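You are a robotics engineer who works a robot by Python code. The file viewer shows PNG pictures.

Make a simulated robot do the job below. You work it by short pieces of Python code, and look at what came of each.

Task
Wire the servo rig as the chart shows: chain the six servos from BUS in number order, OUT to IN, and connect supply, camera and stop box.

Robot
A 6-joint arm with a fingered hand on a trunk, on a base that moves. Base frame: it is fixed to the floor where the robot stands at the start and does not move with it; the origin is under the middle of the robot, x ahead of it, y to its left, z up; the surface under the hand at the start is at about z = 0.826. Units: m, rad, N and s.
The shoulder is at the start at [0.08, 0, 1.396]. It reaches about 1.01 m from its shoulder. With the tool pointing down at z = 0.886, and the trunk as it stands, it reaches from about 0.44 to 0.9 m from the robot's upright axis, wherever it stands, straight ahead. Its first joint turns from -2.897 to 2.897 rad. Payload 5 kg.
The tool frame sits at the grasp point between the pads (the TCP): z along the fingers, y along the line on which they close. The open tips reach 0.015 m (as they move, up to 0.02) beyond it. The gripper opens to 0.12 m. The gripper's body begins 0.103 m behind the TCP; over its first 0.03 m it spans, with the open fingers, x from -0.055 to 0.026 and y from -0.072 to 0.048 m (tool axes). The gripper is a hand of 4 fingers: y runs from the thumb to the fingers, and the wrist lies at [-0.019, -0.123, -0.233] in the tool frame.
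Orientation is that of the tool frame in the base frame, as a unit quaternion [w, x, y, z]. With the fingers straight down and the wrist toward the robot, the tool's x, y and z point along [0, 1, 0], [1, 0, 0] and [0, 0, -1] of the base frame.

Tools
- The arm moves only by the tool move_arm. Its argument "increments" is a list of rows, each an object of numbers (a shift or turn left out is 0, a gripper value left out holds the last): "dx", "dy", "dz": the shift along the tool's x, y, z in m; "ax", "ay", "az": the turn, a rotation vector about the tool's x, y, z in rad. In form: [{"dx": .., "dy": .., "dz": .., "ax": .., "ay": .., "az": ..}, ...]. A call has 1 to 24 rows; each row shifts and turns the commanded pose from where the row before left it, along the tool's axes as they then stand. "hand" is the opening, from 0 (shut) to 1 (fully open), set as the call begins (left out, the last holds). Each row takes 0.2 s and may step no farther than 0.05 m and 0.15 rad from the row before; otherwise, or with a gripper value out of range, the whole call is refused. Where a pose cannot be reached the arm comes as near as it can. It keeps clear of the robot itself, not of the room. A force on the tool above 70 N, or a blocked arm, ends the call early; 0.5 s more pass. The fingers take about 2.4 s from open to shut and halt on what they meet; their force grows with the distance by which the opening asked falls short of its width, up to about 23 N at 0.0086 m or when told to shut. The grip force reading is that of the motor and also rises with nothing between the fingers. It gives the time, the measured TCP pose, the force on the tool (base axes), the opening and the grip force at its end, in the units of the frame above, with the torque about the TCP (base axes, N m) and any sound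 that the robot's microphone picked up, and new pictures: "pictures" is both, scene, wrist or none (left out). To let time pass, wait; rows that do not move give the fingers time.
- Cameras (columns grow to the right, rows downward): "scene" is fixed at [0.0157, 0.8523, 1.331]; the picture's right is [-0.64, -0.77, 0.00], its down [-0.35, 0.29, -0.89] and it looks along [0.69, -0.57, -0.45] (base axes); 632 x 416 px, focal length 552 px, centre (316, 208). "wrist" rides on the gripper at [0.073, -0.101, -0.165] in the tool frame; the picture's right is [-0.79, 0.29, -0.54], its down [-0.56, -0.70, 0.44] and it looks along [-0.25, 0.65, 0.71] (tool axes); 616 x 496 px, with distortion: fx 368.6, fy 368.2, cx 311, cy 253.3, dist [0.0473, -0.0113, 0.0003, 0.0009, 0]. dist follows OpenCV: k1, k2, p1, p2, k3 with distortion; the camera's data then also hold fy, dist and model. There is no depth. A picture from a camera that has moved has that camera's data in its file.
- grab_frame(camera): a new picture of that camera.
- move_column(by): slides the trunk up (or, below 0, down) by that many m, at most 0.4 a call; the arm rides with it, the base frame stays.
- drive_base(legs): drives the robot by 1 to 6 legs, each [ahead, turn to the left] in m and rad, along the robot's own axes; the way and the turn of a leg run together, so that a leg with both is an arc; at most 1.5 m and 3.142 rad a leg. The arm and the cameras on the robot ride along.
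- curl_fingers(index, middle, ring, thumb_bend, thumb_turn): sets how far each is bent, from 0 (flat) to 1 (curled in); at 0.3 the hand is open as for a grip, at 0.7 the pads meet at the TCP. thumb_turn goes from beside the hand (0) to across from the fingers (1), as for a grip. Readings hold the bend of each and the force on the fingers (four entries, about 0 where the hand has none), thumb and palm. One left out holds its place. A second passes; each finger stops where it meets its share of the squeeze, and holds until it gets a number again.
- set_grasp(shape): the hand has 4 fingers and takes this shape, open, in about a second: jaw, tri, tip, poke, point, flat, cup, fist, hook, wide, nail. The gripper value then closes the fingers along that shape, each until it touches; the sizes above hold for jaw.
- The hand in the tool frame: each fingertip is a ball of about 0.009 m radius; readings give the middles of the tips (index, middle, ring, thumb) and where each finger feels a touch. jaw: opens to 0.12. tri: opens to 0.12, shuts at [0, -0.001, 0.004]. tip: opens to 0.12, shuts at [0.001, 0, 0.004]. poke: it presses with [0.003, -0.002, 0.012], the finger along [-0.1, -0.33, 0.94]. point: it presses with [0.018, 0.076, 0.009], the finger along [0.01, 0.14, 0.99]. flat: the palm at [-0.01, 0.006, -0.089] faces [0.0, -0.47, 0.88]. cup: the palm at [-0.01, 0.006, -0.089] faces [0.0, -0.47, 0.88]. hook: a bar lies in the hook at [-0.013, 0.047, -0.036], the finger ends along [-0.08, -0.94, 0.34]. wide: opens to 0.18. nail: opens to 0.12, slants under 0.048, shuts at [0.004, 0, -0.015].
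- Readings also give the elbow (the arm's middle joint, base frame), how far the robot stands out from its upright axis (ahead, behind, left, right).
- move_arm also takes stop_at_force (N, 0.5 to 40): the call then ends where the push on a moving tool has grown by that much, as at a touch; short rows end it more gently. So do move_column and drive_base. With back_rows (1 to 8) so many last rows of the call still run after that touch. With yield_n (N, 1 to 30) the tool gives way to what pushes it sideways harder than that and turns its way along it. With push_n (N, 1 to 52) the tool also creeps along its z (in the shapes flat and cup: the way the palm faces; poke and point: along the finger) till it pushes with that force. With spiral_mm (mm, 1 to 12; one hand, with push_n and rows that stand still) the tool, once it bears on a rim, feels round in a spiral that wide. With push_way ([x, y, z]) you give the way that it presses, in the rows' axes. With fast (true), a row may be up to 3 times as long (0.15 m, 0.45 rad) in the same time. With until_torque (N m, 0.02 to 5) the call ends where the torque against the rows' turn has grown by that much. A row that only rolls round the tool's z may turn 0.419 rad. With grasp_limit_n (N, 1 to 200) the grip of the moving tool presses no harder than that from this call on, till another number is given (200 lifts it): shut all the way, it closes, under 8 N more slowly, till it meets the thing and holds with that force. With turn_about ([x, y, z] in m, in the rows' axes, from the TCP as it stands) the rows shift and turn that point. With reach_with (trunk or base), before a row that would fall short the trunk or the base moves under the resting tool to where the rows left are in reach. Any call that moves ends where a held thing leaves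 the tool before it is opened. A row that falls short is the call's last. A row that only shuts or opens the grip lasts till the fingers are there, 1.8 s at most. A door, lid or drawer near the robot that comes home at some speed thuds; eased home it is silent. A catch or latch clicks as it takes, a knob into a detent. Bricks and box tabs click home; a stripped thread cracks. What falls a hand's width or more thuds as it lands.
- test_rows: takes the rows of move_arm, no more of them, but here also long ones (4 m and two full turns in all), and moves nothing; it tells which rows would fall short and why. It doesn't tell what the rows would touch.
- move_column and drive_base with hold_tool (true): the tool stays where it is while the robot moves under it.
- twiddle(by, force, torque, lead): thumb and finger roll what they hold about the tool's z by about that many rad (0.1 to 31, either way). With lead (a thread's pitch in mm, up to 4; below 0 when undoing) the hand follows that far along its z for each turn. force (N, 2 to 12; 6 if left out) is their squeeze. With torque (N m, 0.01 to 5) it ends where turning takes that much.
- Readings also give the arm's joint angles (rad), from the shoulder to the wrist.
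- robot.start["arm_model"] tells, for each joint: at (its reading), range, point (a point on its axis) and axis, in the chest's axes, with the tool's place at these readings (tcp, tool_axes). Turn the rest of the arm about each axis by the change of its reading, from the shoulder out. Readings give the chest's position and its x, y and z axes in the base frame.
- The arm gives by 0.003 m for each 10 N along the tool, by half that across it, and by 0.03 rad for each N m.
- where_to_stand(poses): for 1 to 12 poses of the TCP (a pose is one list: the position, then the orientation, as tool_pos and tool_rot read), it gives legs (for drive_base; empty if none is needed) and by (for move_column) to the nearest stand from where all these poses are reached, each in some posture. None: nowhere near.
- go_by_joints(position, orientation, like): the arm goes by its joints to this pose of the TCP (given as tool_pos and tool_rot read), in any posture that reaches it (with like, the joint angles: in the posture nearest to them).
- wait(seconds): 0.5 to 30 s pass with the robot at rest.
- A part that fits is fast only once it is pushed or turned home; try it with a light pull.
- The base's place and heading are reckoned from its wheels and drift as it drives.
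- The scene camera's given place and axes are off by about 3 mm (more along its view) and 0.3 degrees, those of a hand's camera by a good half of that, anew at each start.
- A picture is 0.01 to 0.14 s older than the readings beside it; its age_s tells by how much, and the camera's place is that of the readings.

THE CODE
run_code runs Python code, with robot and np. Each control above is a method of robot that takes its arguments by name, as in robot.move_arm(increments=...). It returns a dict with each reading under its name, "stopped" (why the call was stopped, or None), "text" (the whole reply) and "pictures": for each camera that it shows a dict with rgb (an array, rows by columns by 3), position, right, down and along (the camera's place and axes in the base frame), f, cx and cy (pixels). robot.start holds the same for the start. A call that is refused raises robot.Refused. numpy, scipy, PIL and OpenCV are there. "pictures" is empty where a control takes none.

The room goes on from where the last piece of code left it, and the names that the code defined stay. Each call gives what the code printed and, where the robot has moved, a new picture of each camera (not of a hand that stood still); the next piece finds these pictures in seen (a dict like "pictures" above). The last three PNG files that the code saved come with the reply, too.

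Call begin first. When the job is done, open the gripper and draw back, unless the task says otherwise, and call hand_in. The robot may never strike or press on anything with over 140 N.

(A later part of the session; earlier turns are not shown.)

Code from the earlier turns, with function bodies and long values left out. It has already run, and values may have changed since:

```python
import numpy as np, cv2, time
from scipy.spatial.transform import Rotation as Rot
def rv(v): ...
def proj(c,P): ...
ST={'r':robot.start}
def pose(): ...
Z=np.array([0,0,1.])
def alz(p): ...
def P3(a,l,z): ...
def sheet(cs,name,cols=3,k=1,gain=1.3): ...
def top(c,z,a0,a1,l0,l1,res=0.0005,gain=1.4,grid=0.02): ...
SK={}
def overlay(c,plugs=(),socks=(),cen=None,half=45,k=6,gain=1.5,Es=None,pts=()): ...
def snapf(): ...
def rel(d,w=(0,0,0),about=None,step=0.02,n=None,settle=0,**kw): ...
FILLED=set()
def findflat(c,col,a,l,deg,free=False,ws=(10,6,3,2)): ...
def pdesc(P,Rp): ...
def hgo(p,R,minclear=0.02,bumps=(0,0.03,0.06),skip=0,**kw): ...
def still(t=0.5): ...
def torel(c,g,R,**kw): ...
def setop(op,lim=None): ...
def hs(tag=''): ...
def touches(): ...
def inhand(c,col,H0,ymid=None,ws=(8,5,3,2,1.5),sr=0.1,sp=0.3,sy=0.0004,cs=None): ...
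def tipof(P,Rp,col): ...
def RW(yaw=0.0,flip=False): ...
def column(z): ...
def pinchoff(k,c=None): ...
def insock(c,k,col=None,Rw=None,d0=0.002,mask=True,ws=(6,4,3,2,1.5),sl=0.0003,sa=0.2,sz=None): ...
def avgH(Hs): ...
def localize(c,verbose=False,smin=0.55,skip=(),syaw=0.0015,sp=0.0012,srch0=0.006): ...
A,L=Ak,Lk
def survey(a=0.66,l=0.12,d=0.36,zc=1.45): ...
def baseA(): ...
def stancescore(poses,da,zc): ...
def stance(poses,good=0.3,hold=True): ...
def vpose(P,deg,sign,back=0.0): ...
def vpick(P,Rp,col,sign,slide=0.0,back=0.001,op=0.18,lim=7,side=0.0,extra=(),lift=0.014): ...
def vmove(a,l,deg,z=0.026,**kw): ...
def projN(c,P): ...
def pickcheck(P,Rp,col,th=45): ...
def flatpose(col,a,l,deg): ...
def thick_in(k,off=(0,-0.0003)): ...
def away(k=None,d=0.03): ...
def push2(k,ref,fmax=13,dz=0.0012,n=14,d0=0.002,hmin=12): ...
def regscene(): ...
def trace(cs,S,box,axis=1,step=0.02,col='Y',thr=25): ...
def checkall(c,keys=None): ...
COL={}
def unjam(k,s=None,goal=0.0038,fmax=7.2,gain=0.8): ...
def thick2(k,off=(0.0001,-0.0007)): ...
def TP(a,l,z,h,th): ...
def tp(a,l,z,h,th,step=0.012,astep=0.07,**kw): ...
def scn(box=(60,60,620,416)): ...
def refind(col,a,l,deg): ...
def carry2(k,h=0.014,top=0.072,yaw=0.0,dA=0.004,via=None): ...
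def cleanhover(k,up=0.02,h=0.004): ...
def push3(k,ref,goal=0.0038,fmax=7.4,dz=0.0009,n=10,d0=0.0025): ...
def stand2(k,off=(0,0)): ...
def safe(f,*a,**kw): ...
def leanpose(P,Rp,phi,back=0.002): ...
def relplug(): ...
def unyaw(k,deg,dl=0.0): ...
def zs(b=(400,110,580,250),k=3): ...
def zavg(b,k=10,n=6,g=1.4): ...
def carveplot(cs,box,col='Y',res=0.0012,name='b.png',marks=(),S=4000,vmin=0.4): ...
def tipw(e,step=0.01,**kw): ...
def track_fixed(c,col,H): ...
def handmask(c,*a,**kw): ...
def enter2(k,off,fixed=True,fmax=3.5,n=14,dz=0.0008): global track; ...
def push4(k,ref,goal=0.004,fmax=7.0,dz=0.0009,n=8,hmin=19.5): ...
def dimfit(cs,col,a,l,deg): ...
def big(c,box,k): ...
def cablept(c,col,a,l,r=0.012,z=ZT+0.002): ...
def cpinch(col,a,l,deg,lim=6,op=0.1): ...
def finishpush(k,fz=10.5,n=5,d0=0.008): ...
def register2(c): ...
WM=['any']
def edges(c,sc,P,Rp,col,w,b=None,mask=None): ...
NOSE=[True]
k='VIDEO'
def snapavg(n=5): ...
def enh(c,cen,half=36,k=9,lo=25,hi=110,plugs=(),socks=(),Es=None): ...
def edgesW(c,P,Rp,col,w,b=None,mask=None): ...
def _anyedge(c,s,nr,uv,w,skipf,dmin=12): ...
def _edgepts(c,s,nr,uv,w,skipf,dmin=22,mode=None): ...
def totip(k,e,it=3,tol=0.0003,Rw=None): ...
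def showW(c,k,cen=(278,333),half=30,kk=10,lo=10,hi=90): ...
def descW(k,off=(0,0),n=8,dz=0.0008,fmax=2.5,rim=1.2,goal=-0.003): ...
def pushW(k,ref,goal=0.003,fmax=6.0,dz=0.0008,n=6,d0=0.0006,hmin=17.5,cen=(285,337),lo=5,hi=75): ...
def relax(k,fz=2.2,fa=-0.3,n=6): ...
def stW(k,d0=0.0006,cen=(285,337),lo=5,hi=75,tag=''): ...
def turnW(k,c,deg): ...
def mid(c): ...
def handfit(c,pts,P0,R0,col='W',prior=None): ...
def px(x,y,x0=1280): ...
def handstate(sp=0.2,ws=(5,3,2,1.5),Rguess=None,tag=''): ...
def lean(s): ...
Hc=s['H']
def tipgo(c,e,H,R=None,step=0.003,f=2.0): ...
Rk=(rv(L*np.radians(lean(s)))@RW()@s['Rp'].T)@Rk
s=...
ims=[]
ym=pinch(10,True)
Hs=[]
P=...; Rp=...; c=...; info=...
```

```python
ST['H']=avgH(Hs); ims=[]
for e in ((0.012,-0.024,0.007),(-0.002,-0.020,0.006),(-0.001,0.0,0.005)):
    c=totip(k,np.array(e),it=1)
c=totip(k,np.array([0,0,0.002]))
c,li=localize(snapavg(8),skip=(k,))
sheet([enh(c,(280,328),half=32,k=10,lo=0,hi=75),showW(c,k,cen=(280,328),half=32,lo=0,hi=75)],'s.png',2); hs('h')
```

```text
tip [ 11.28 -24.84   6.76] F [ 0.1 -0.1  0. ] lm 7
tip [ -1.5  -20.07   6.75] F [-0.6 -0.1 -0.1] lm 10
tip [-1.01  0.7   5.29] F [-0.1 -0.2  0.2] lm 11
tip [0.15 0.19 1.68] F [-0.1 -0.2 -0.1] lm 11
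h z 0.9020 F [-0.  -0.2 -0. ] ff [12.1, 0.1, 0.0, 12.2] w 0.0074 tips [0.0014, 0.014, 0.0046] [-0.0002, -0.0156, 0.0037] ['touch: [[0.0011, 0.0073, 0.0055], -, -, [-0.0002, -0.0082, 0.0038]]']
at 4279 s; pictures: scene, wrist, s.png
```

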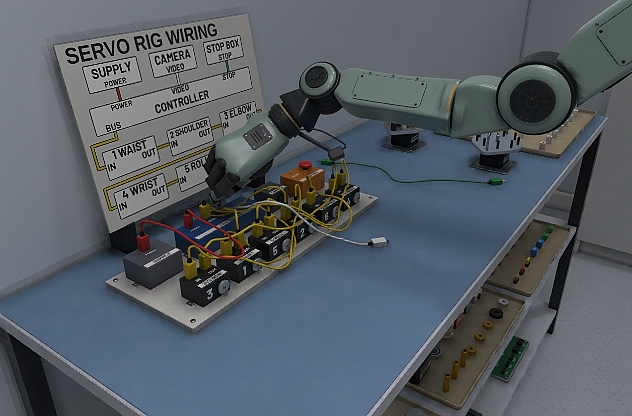

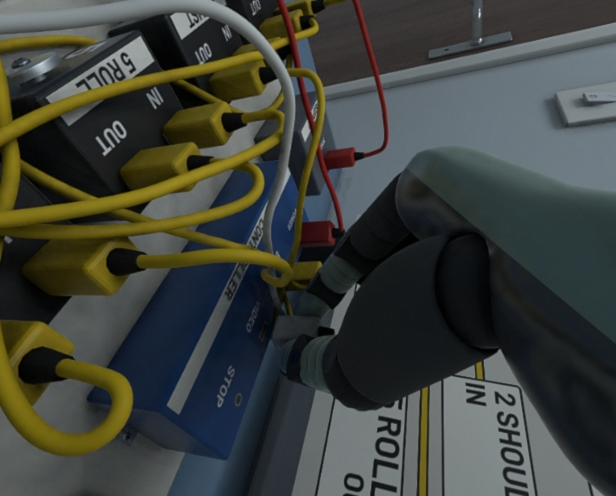

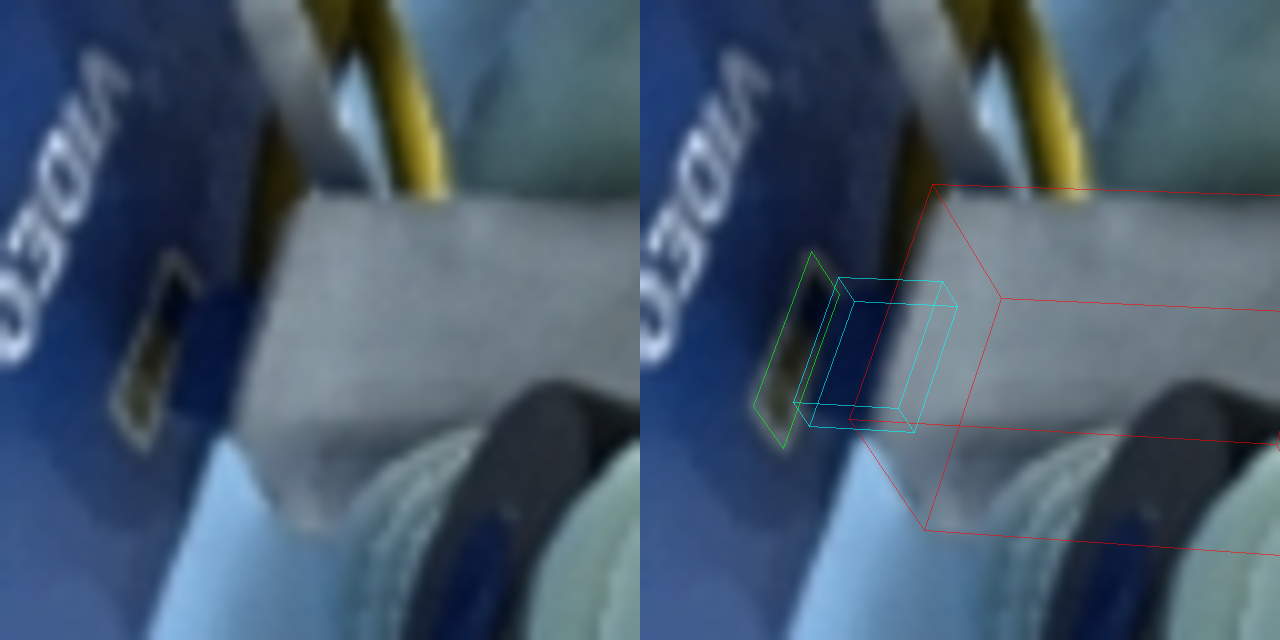

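```python
def descW(k,off=(0,0),n=8,dz=0.0008,fmax=2.5,rim=1.2,goal=-0.003,lo=0,hi=75):
    ims=[]; col=ST['col']
    for i in range(n+1):
        F=still(); c,li=localize(snapavg(3),skip=(k,)); p0,R0=c['tool']; e=alz(p0+R0@tipof(*ST['H'],col)-SK[k][1])
        print('  tip',(e*1000).round(2),'F',alz(F).round(1),'ff',ST['r']['finger forces'][0],ST['r']['finger forces'][4],'lm',li['n'],ST['heard']); ims.append(showW(c,k,half=24,cen=(274,332),lo=lo,hi=hi))
        if touches()[0] is None: print('lost'); break
        if i==n or F[2]>fmax or (F[2]>rim and e[2]>-0.0006) or e[2]<goal: break
        d=(np.array(off)-e[:2])*(0.6 if F[2]<0.8 else 0.0)
        if F[2]>=0.8: d=np.clip(alz(F)[:2]*0.0003,-0.0005,0.0005)
        rel(P3(d[0],d[1],-dz),n=2,settle=1)
    return c,e,F,ims
ST['heard']=[]
c,e,F,ims=descW(k,off=(0,0),fmax=4,n=9)
sheet(ims[-8:],'s.png',4)
```

```text
tip [0.13 0.03 1.75] F [-0.6 -0.1  0. ] ff 12.2 12.2 lm 11 []
  tip [0.2  0.05 0.75] F [0.1 0.1 0.3] ff 12.1 12.2 lm 11 []
  tip [0.16 0.03 0.76] F [-0.2 -0.3  0.1] ff 12.1 12.2 lm 11 []
  tip [0.12 0.05 0.01] F [0.1 0.1 0.8] ff 12.2 12.3 lm 11 []
  tip [ 0.66  0.44 -0.64] F [-0.6 -0.6  1.6] ff 12.1 12.6 lm 12 []
  tip [ 0.13  0.39 -1.25] F [0.  0.  2.8] ff 12.3 12.5 lm 12 []
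  tip [-0.04  0.41 -1.33] F [ 0.2 -0.3  2.6] ff 12.3 12.4 lm 12 []
  tip [-0.11  0.38 -1.48] F [ 0.4 -0.2  2.7] ff 13.4 13.4 lm 12 []
  tip [-0.15  0.4  -1.9 ] F [0.4 0.1 3.7] ff 13.4 13.6 lm 12 []
  tip [ 0.43  0.14 -2.3 ] F [-0.   0.   4.9] ff 13.3 13.8 lm 13 []
at 4291 s; pictures: scene, wrist, s.png
```

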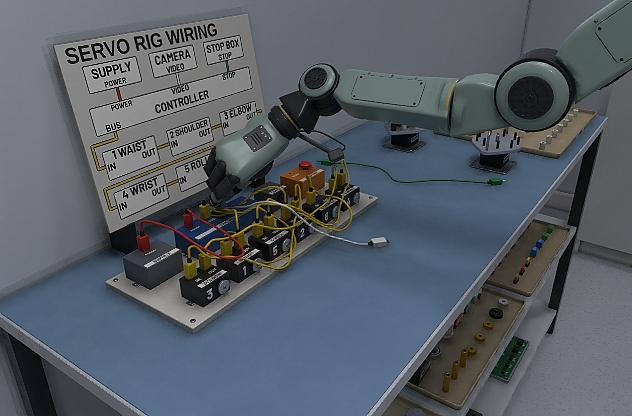

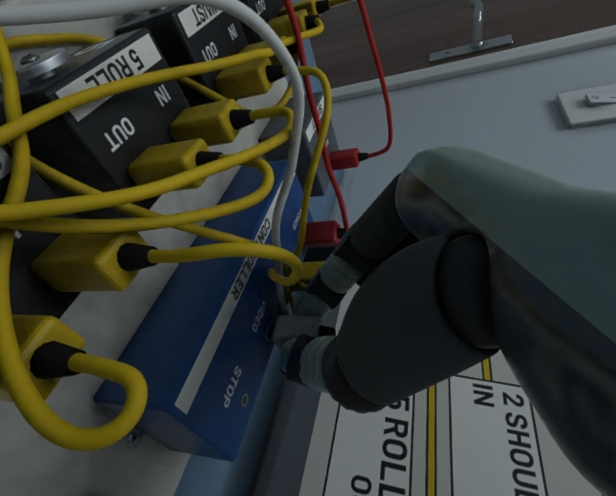

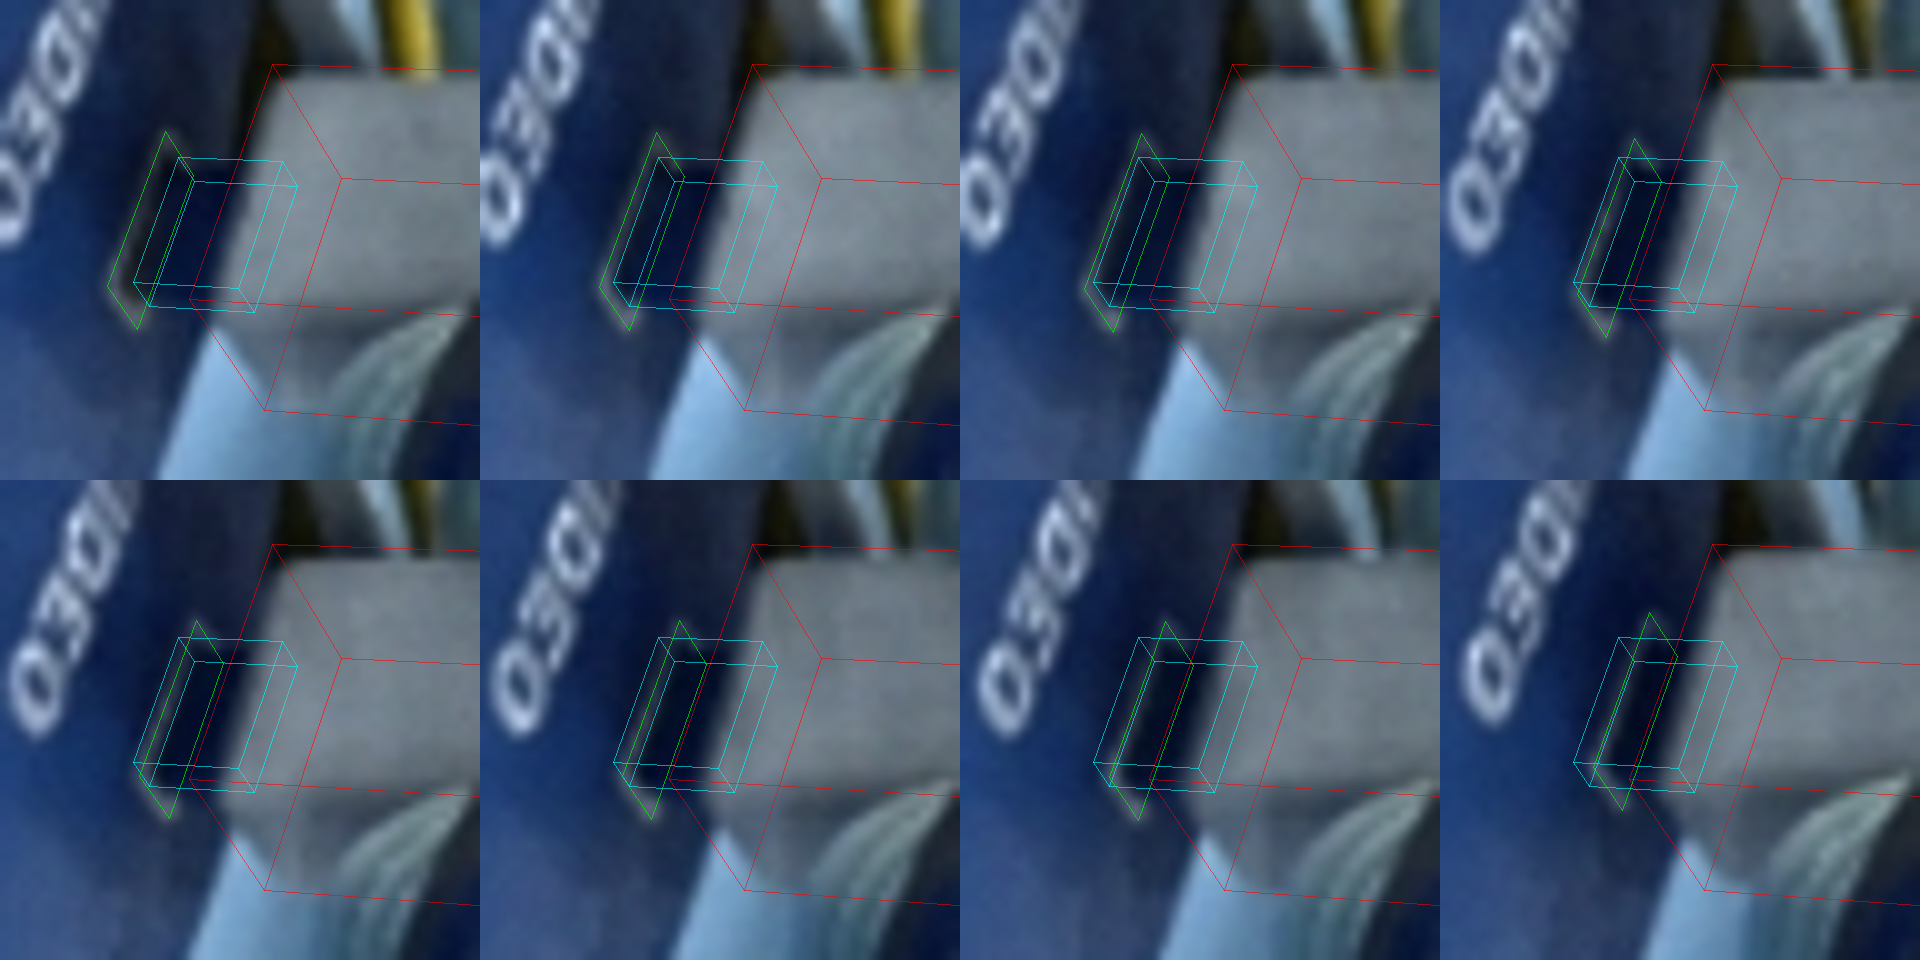

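```python
NOSE[0]=False
def pushC(k,fmax=12,dz=0.001,n=10,d0=0.0012,lo=0,hi=75,ref=None):
    ims=[]; snap=False; F=alz(still())
    for i in range(n):
        ST['heard']=[]; lat=np.clip(F[:2]*0.00025,-0.0006,0.0006)
        if ref is not None and i: lat=np.clip((np.array(ref)-e[:2])*0.0005,-0.0007,0.0007)
        rel(P3(lat[0],lat[1],-dz if F[2]<fmax else 0),n=3,settle=1); F=alz(still()); pinch(3,True); c,li=localize(snapavg(4),skip=(k,)); e,c=pinchoff(k,c)
        P,Rp,info=insock(c,k,d0=d0,sa=0.03,sz=0.04,ws=(4,3,2,1.5)); x=info['x']; r=ST['r']
        if info['n']>8: d0=x[0]
        ims.append(enh(c,(288,333),half=34,k=7,lo=lo,hi=hi,plugs=[(P,Rp,ST['col'])],socks=[k]))
        print('  pinch',e.round(1),'F',F.round(1),'ff',r['finger forces'][0],r['finger forces'][4],'depth %.1f lean %.0f %.0f yaw %.0f n %d'%(d0*1000,np.degrees(x[4]),-np.degrees(x[3]),np.degrees(x[5]),info['n']),ST['heard'])
        if any('snap' in h for h in ST['heard']): snap=True; break
        if F[2]>fmax: break
    return snap,d0,ims
snap,d0,ims=pushC(k)
sheet(ims[-8:],'s.png',4)
```

```text
pinch [ 0.6  1.  19.7] F [-0.1 -0.4  5.8] ff 13.4 13.8 depth 2.0 lean -0 1 yaw -0 n 40 []
  pinch [ 1.   0.9 19.8] F [ 0.1 -0.2  6.6] ff 12.9 13.0 depth 2.0 lean 1 -0 yaw 0 n 40 []
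  pinch [ 1.4  0.9 19.9] F [-0.4  0.   7.8] ff 13.5 14.0 depth 2.3 lean 1 -0 yaw -0 n 40 []
  pinch [ 1.5  1.1 19.7] F [-0.4 -0.2  7.8] ff 13.5 14.0 depth 2.4 lean 1 -1 yaw -0 n 40 []
  pinch [ 0.7  1.1 19.2] F [ 0.1 -0.5  9.6] ff 13.5 14.2 depth 2.7 lean 1 -0 yaw 0 n 39 []
  pinch [ 1.   1.  18.4] F [-0.4 -0.7 10.5] ff 13.5 14.3 depth 2.9 lean 1 -1 yaw -1 n 39 []
  pinch [ 1.1  0.6 18.3] F [-0.6  0.6 11. ] ff 13.4 13.3 depth 3.3 lean 2 -1 yaw 0 n 40 []
  pinch [ 0.4 -0.3 16.4] F [-0.8 -0.2 11.2] ff 13.4 13.4 depth 4.8 lean 1 -1 yaw -0 n 40 []
  >> heard: snap
  pinch [ 1.3 -0.3 15.6] F [-1.4  0.1 10.6] ff 13.9 13.8 depth 5.7 lean 1 -1 yaw -1 n 41 ['heard: snap']
at 4312 s; pictures: scene, wrist, s.png
```

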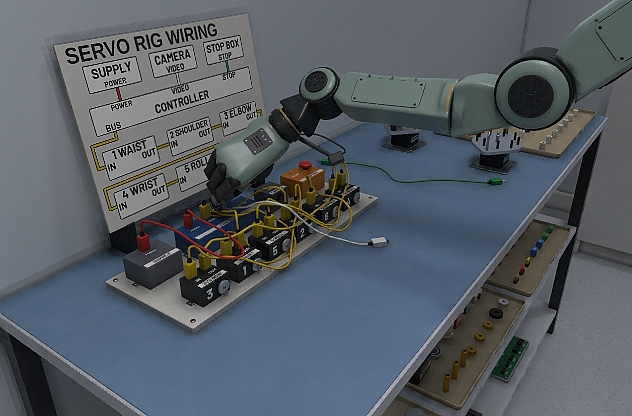

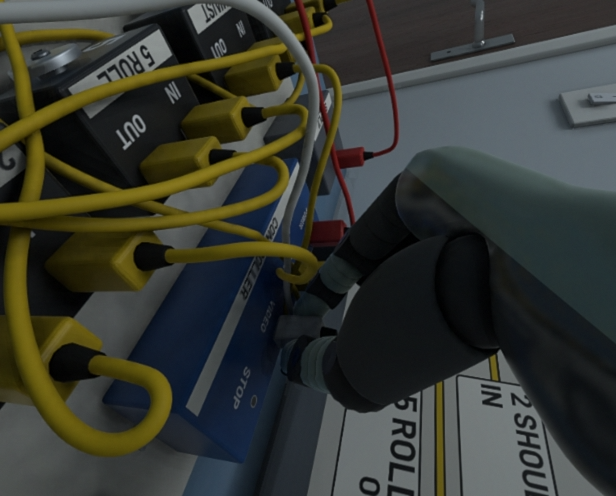

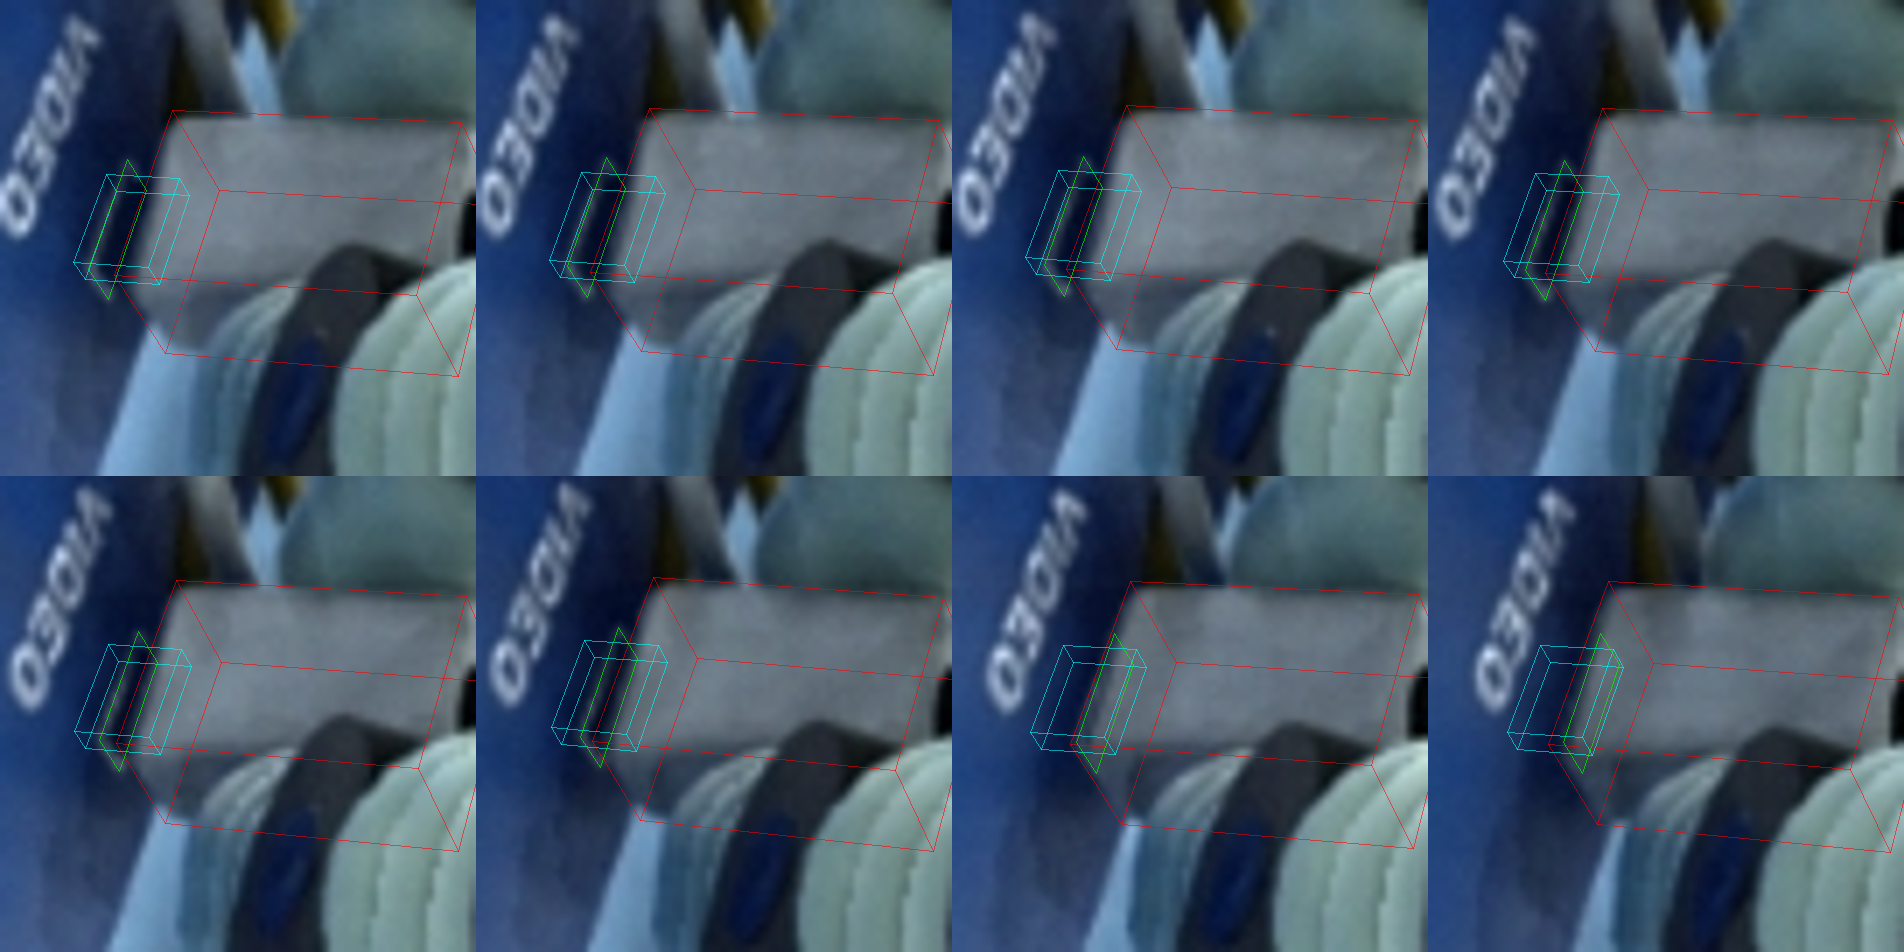

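```python
snap2,d0,ims=pushC(k,fmax=14,n=4,d0=0.0057)
for i in range(8):
    F=still()
    if F[2]<3.0 and np.linalg.norm(F[:2])<1.5: break
    rel(np.r_[np.clip(F[:2]*0.0003,-0.001,0.001),np.clip((F[2]-2.0)*0.0004,0,0.003)],n=2)
setop(0.16); F=still(); print(alz(F).round(1),ST['r']['finger forces'])
c,li=localize(snapavg(6),skip=(k,)); P,Rp,info=insock(c,k,d0=0.006,sa=0.05,sz=0.05,ws=(3,2,1.5)); print(info['txt'])
ims.append(enh(c,(288,333),half=34,k=7,lo=0,hi=75,plugs=[(P,Rp,'W')],socks=[k]))
sheet(ims,'s.png',4)
```

```text
pinch [-0.3  0.5 16.2] F [-0.4  0.8 11.5] ff 14.1 13.4 depth 5.9 lean -0 0 yaw -1 n 40 []
  pinch [ 0.3  0.9 15.1] F [-0.6 -0.5 12.5] ff 13.7 14.4 depth 6.1 lean -0 1 yaw -1 n 40 []
  pinch [ 0.1  0.4 15.1] F [-0.4  0.6 12.7] ff 14.1 13.7 depth 6.3 lean -0 1 yaw -1 n 40 []
  pinch [ 0.3  0.2 15.2] F [-0.6  0.6 13.8] ff 14.0 13.7 depth 6.4 lean 0 -0 yaw -0 n 40 []
[-1.  -1.5  0.5] [2.1, 0.1, 0.0, 0.0, 0.0, 0.1]
depth 5.9 off [-0.3  0.3] top leans (A,L) -1.5 -1.3 yaw -2.2 sd [1.2 1.6 2.4] n=37 med 0.10
at 4330 s; pictures: scene, wrist, s.png
```

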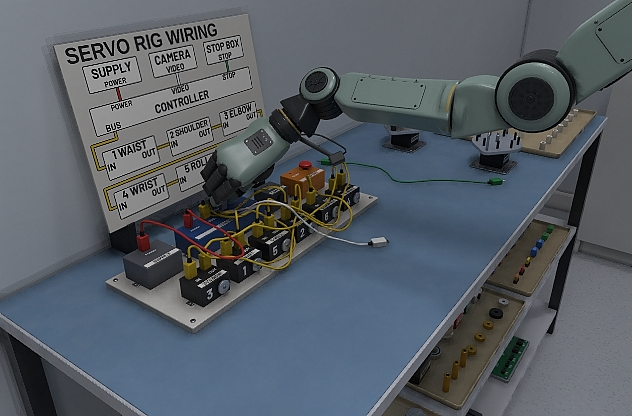

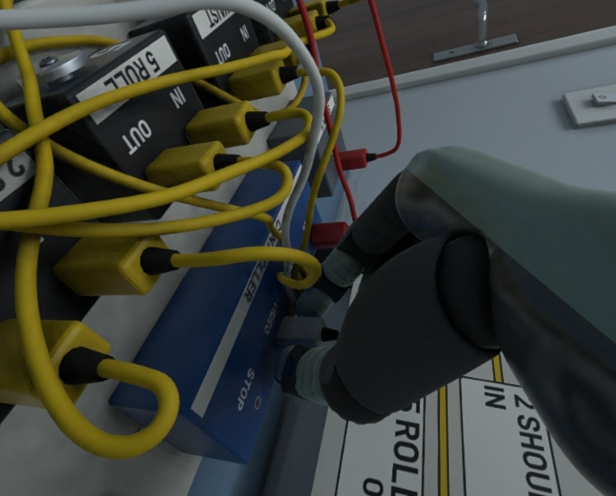

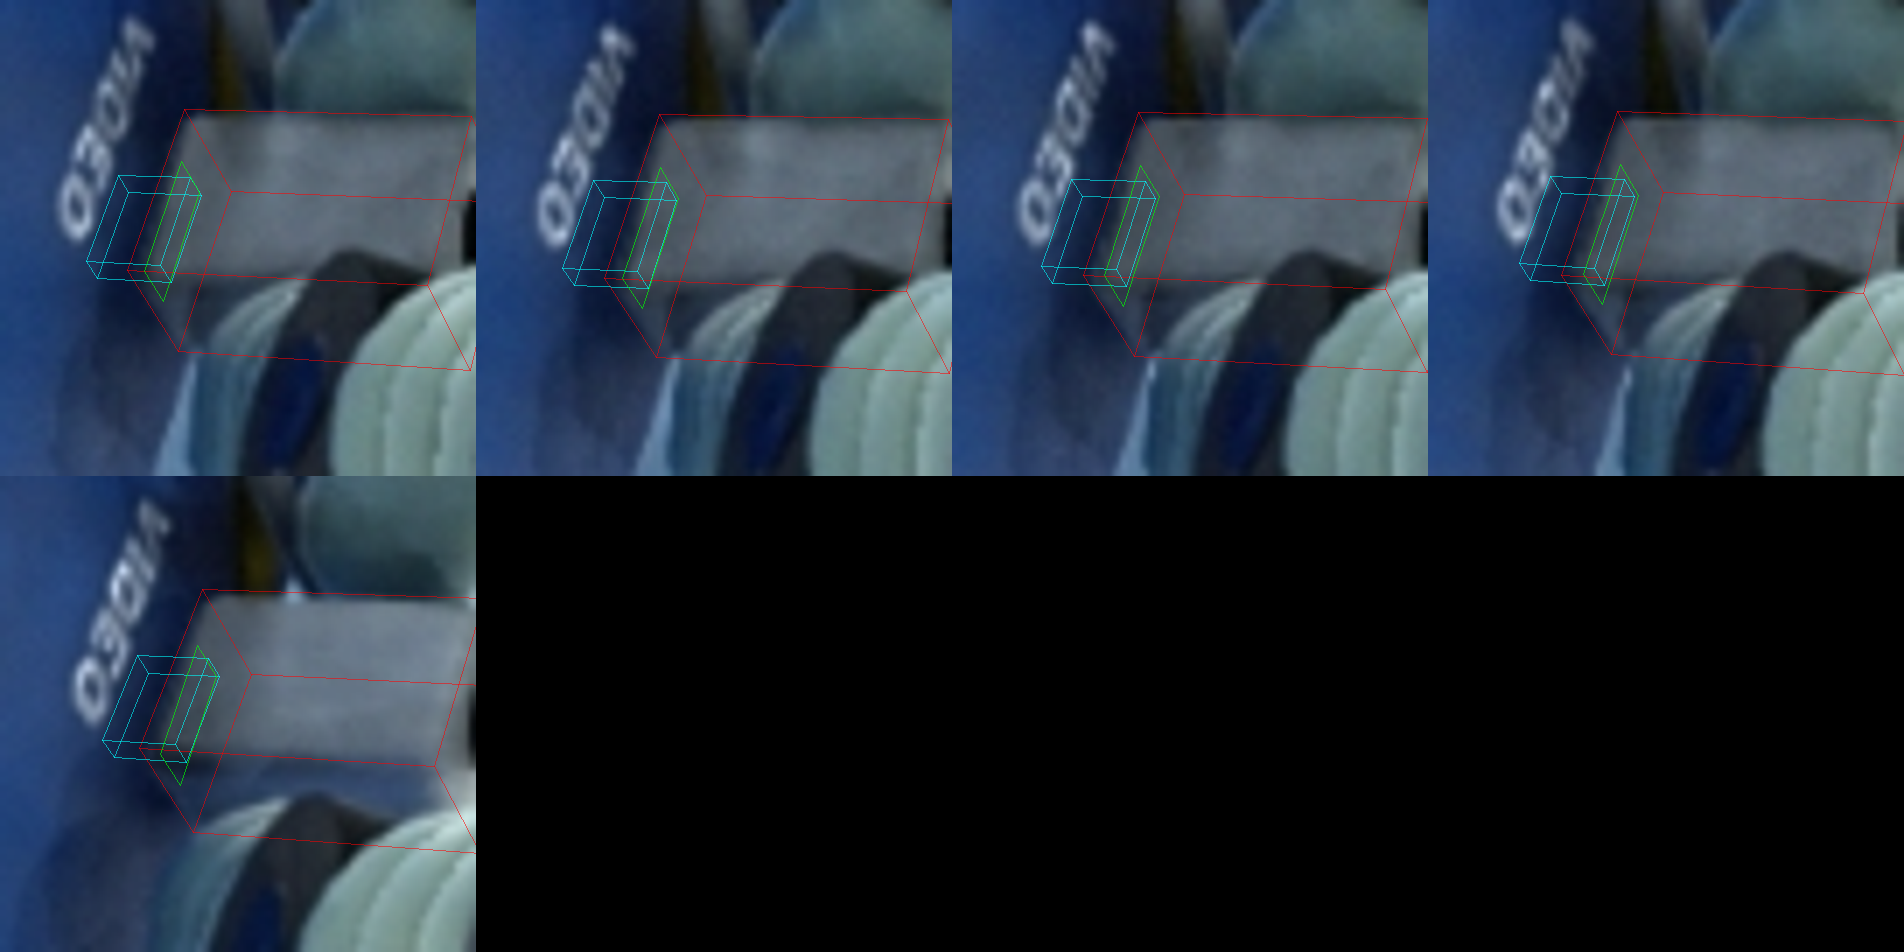

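```python
FILLED.add(k); COL[k]='W'; ST['centred']=False; ST['tether']=False
rel(-0.0012*L+0.001*Z,n=2,settle=1); print(alz(still()).round(1),ST['r']['finger forces'])
R=pose()[1]; ims=[]
for i in range(3):
    r=rel(-R[:,2]*0.012+0.002*Z,step=0.003,stop_at_force=2.0,settle=1); print(r['stopped'],alz(still()).round(1),ST['r']['finger forces'])
    c,li=localize(snapavg(5),skip=(k,)); P,Rp,info=insock(c,k,d0=0.0062,sa=0.05,sz=0.05,ws=(3,2,1.5)); print(info['txt'])
    ims.append(enh(c,proj(c,SK[k][1]+0.012*Z),half=45,k=7,lo=0,hi=95,plugs=[(P,Rp,'W')],socks=[k]))
    if r['stopped']: break
sheet(ims,'s.png',3)
```

```text
[-1.3 -0.7  0.1] [1.6, 0.0, 0.0, 0.1, 0.0, 0.0]
None [ 0.1 -0.3 -0.2] [0.0, 0.0, 0.0, 0.1, 0.1, 0.0]
depth 6.0 off [-0.1  0.2] top leans (A,L) -2.3 -1.4 yaw -1.6 sd [1.1 1.5 2. ] n=43 med 0.12
None [-0.3  0.2 -0.1] [0.1, 0.0, 0.0, 0.1, 0.1, 0.0]
depth 5.7 off [-0.1 -0. ] top leans (A,L) -1.7 -0.1 yaw -2.0 sd [1.1 1.6 2. ] n=47 med 0.29
None [-0.  -0.2  0.3] [0.1, 0.0, 0.0, 0.0, 0.0, 0.0]
depth 5.8 off [-0.3  0.1] top leans (A,L) -0.6 -1.0 yaw -2.5 sd [0.9 1.5 1.9] n=53 med 0.22
at 4337 s; pictures: scene, wrist, s.png
```

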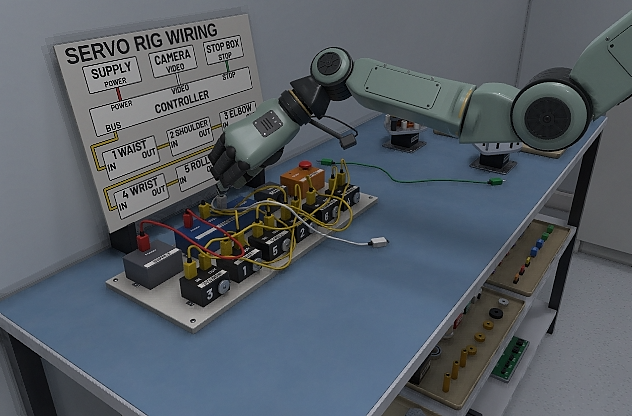

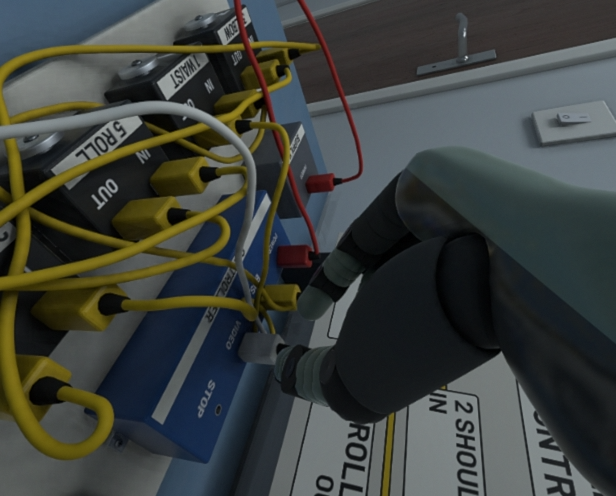

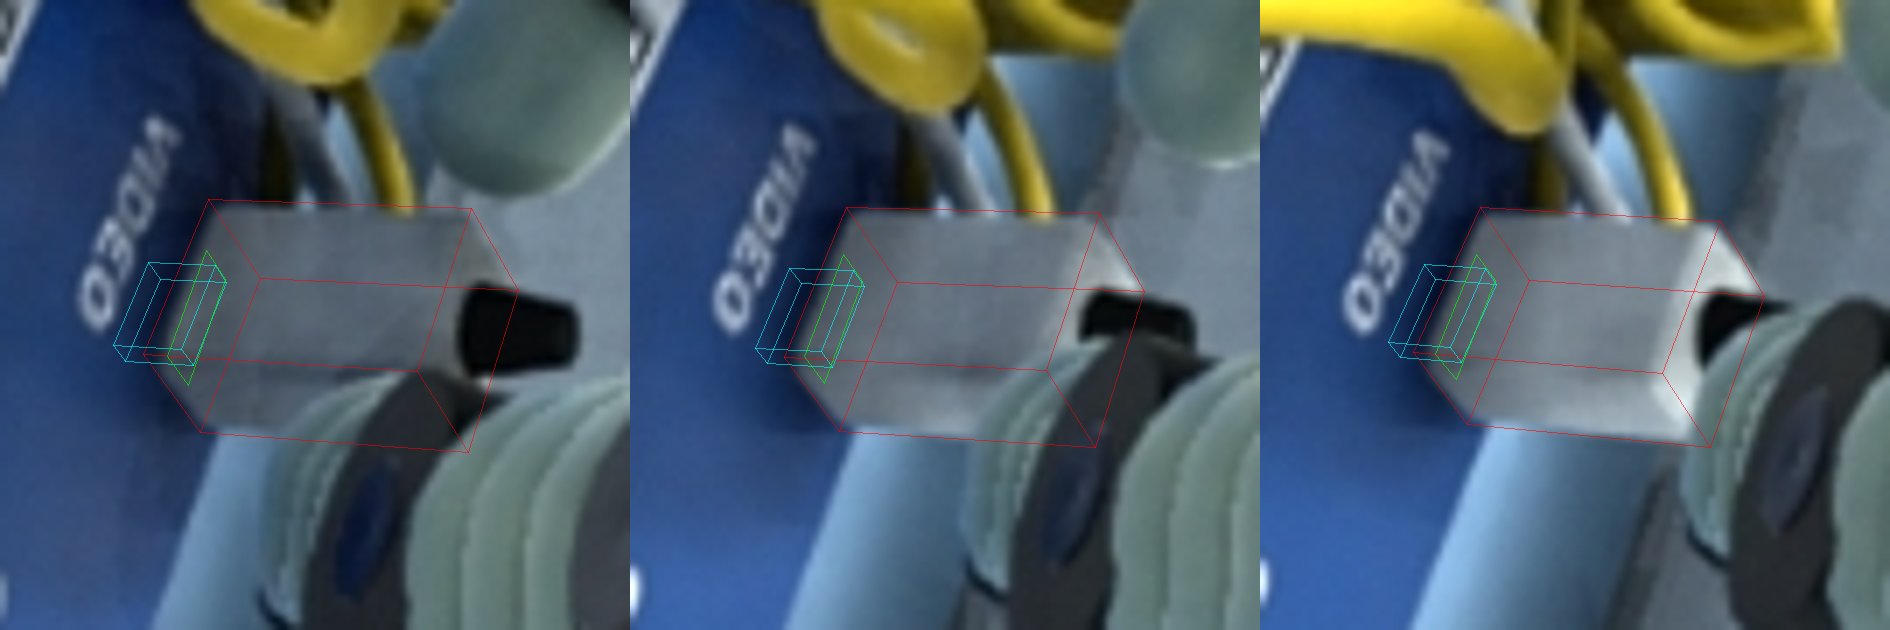

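```python
r=rel(0.03*Z-0.015*A,step=0.008,stop_at_force=2); r=rel(0.04*Z-0.04*A,step=0.015)
c=survey(a=0.72,l=0.08,d=0.38,zc=1.45)
top(c,0.826,0.52,0.95,-0.12,0.36,res=0.0005).save('t.png')
```

```text
loc [-0.2 -1.  -0.7] rot [-0.1  0.1 -1.2] sd [0.2  0.19 0.28] n 23 med err 0.08 max 0.21
at 4347 s; pictures: scene, wrist, t.png
```

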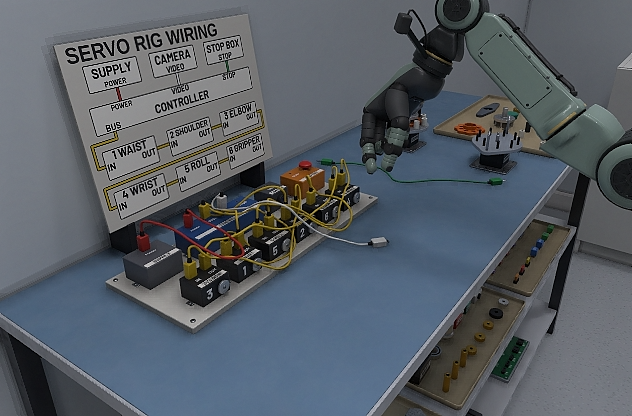

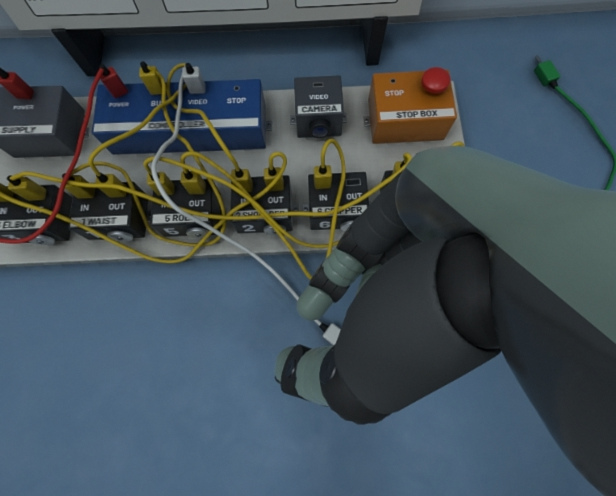

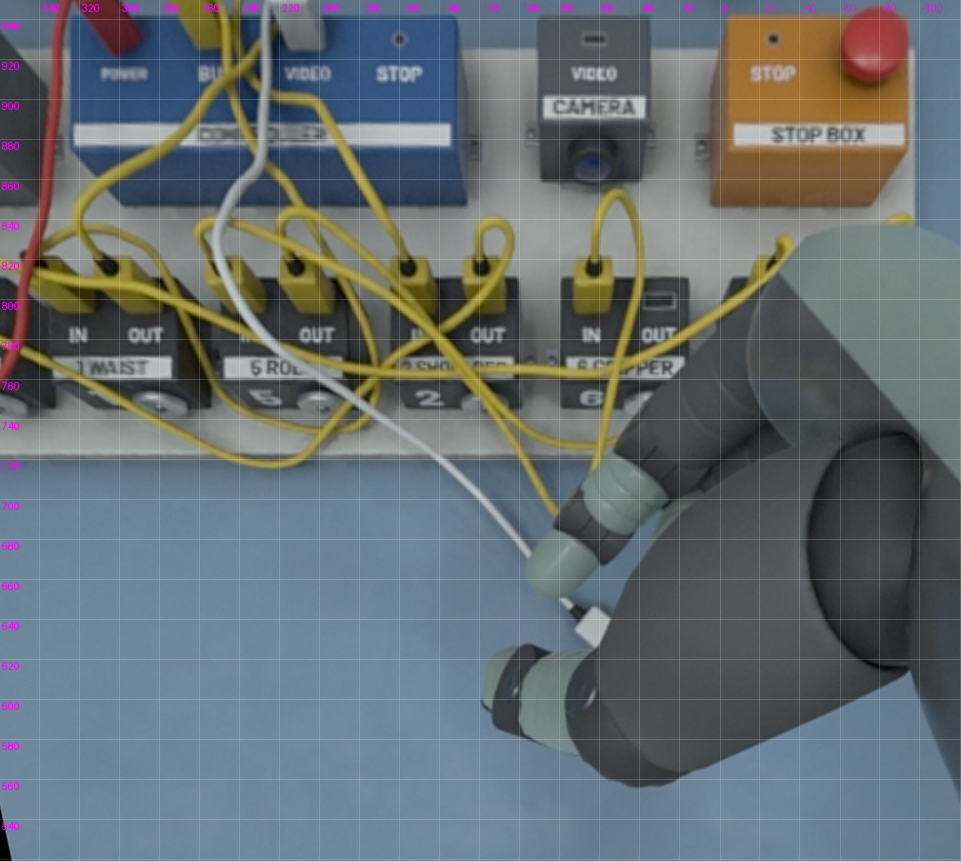

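```python
WM[0]='blue'; NOSE[0]=False
Pd,Rd=flatpose('W',0.60,0.33,140); gd,Rdv=vpose(Pd,140,-1,0.001)
print([round(float(stancescore([(gd,Rdv)],aa-baseA(),zc)),2) for aa,zc in ((0.05,1.45),(0.0,1.45),(0.05,1.38),(-0.06,1.45))])
pickcheck(Pd,Rd,'W',45)
P,Rp=flatpose('W',0.633,0.06,-135); g,R=vpose(P,-135,-1,0.001); pre=g-0.035*R[:,0]+0.05*Z
stance([(g,R),(pre+0.03*Z,R),(gd,Rdv)],good=0.15); setop(0.2)
hgo(pre,R,minclear=0.012); still(); c=snapf(); register2(c); c=snapf()
P,Rp,info=findflat(c,'W',0.633,0.06,-135); print(pdesc(P,Rp),info['n'],info['med'],info['inl'])
sheet([overlay(c,[(P,Rp,'W')],Es=info['Es'][0],half=60,k=5)],'s.png',1)
```

```text
[-0.04, -0.07, -0.01, -0.11]
clear 0.0134 (3, 8) 0.0164 (3, 3) reach [-0.01, 0.59, 0.67]
stance: now -0.03 -> -0.01  drive 0.000 chest 1.38
Traceback (most recent call last):
  File "code406", line 6, in <module>
    stance([(g,R),(pre+0.03*Z,R),(gd,Rdv)],good=0.15); setop(0.2)
    ~~~~~~^^^^^^^^^^^^^^^^^^^^^^^^^^^^^^^^^^^^^^^^^^^
RuntimeError: no stance
at 4347 s; pictures: none, as the robot has not moved
```

```python
for (a_,l_,dg) in ((0.60,0.33,140),(0.60,0.33,150),(0.585,0.29,150),(0.58,0.26,160),(0.575,0.22,170)):
    Pd,Rd=flatpose('W',a_,l_,dg); gd,Rdv=vpose(Pd,dg,-1,0.001)
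    print((a_,l_,dg),[round(float(stancescore([(gd,Rdv)],aa-baseA(),zc)),2) for aa,zc in ((0.11,1.45),(0.11,1.38),(0.11,1.30),(0.05,1.30))],end=' '); pickcheck(Pd,Rd,'W',45)
print([round(float(stancescore([(g,R),(pre+0.03*Z,R)],aa-baseA(),zc)),2) for aa,zc in ((0.11,1.45),(0.11,1.38),(0.11,1.30),(0.05,1.30))])
```

```text
(0.6, 0.33, 140) [-0.01, -0.08, -0.2, -0.11] clear 0.0134 (3, 8) 0.0164 (3, 3) reach [-0.01, 0.59, 0.67]
(0.6, 0.33, 150) [0.09, -0.09, -0.2, -0.11] clear 0.0086 (3, 8) 0.0113 (3, 3) reach [-0.03, 0.44, 0.58]
(0.585, 0.29, 150) [-0.03, -0.13, -0.25, -0.17] clear 0.0233 (3, 8) 0.0216 (3, 8) reach [-0.02, 0.44, 0.5]
(0.58, 0.26, 160) [-0.05, -0.14, -0.25, -0.18] clear 0.0267 (3, 8) 0.0216 (3, 8) reach [-0.04, 0.35, 0.36]
(0.575, 0.22, 170) [-0.05, -0.13, -0.23, -0.17] clear 0.0276 (3, 10) 0.0218 (3, 8) reach [-0.05, -0.01, 0.24]
[0.13, 0.16, -0.42, -0.32]
at 4347 s; pictures: none, as the robot has not moved
```

```python
for (a_,l_,dg) in ((0.60,0.33,140),(0.585,0.29,140),(0.585,0.29,150),(0.58,0.26,150),(0.575,0.22,150),(0.58,0.26,130)):
    Pd,Rd=flatpose('W',a_,l_,dg); gd,Rdv=vpose(Pd,dg,-1,0.001)
    print((a_,l_,dg),[round(float(stancescore([(gd,Rdv)],aa-baseA(),zc)),2) for aa,zc in ((0.11,1.48),(0.11,1.51),(0.11,1.54),(0.05,1.42),(0.05,1.48),(0.05,1.52))])
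print([round(float(stancescore([(g,R),(pre+0.03*Z,R)],aa-baseA(),zc)),2) for aa,zc in ((0.11,1.48),(0.11,1.51),(0.11,1.54),(0.05,1.42),(0.05,1.48),(0.05,1.52))])
```

```text
(0.6, 0.33, 140) [-0.02, -0.03, -0.05, -0.03, -0.06, -0.08]
(0.585, 0.29, 140) [0.03, 0.0, -0.02, 0.03, -0.03, -0.05]
(0.585, 0.29, 150) [0.04, 0.15, -0.01, -0.0, -0.02, -0.04]
(0.58, 0.26, 150) [-0.02, 0.09, 0.17, -0.04, 0.19, -0.02]
(0.575, 0.22, 150) [-0.04, 0.01, 0.13, -0.07, 0.05, 0.25]
(0.58, 0.26, 130) [-0.03, -0.03, -0.03, -0.03, -0.02, -0.04]
[0.1, 0.08, 0.07, 0.31, 0.3, 0.28]
at 4347 s; pictures: none, as the robot has not moved
```

```python
column(1.48); setop(0.2)
hgo(pre,R,minclear=0.012); still(); c=snapf(); register2(c); c=snapf()
P,Rp,info=findflat(c,'W',0.633,0.06,-135); print(pdesc(P,Rp),info['n'],info['med'],info['inl'])
sheet([overlay(c,[(P,Rp,'W')],Es=info['Es'][0],half=60,k=5)],'s.png',1)
```

```text
chest z 1.4772 [0.052, 0.183, 0.0, 1.909, 0.281, -1.721, 0.653]
loc [-0.4  0.6  0. ] rot [ 0.2  0.1 -0.9] sd [0.26 0.21 0.33] n 10 med err 0.17 max 0.27
A 0.6330 L 0.0576 z 0.8264 deg -130.4 60 0.04623170074029237 1.0
at 4351 s; pictures: scene, wrist, s.png
```

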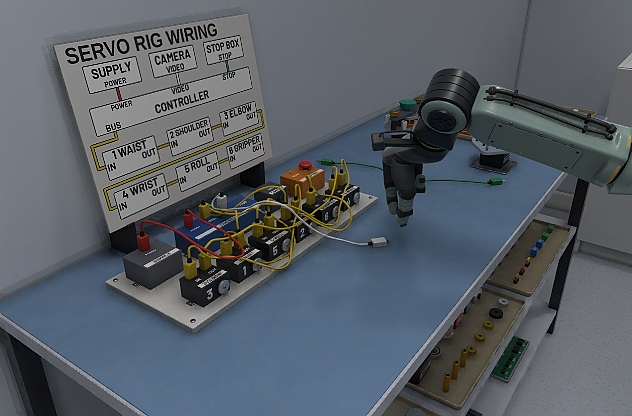

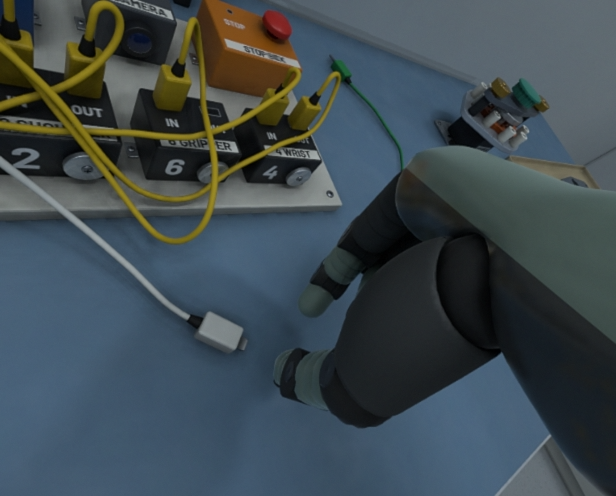

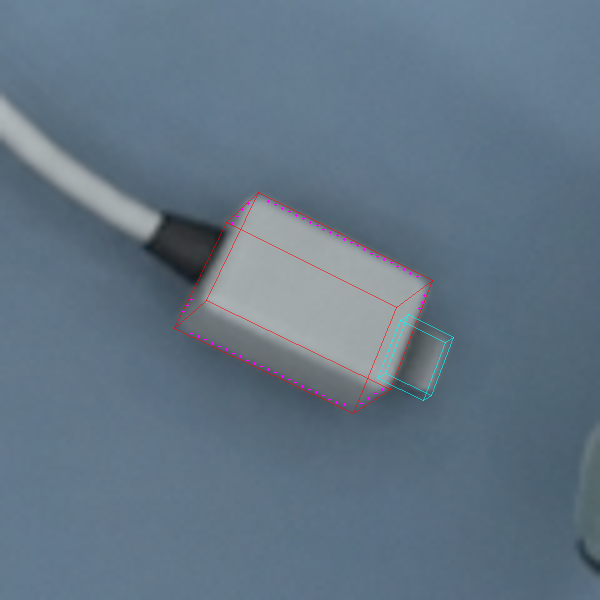

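```python
ims=vpick(P,Rp,'W',-1); ST['tether']=True
for a_,l_,dg in ((0.615,0.11,-145),(0.595,0.17,-170),(0.585,0.22,-195),(0.583,0.262,-210)):
    r=vmove(a_,l_,dg,z=0.026); F=still(); print(alz(F).round(1),ST['r']['finger forces'][0])
    if np.linalg.norm(F)>1.2: break
ims.append(zs((200,170,460,340),2))
sheet(ims,'s.png',3)
```

```text
pre A 0.6332 L 0.0591 z 0.8263 deg -130.4 65 0.04 1.0
STOPPED: stopped in row 9: the force on the tool changed by as much as was asked; th
press z 0.8362 F [ 0.3 -0.2  0.5] ff [0.3, 0.0, 0.0, 0.0] w 0.0233 tips [0.0013, 0.0199, 0.0054] [0.0005, -0.0209, 0.0021] []
held z 0.8499 F [-0.1  0.  -0.7] ff [6.0, 0.0, 0.0, 6.0] w 0.0118 tips [0.0018, 0.0149, 0.0044] [0.0005, -0.0159, 0.0035] ['touch: [[0.0025, 0.0087, 0.0049], -, -, [0.0, -0.0082, 0.0034]]']
[ 0.1  0.  -0.4] 6.0
[ 0.1 -0.1 -0.1] 6.2
Traceback (most recent call last):
  File "code410", line 3, in <module>
    r=vmove(a_,l_,dg,z=0.026); F=still(); print(alz(F).round(1),ST['r']['finger forces'][0])
RuntimeError: no path (0.01796038136256728, (0.017600000000000067, (0, 0)), 0, 0.5, array([-0.6367,  0.5462,  0.    ,  0.9457, -0.4228, -1.9892,  2.3942]))
at 4369 s; pictures: scene, wrist
```

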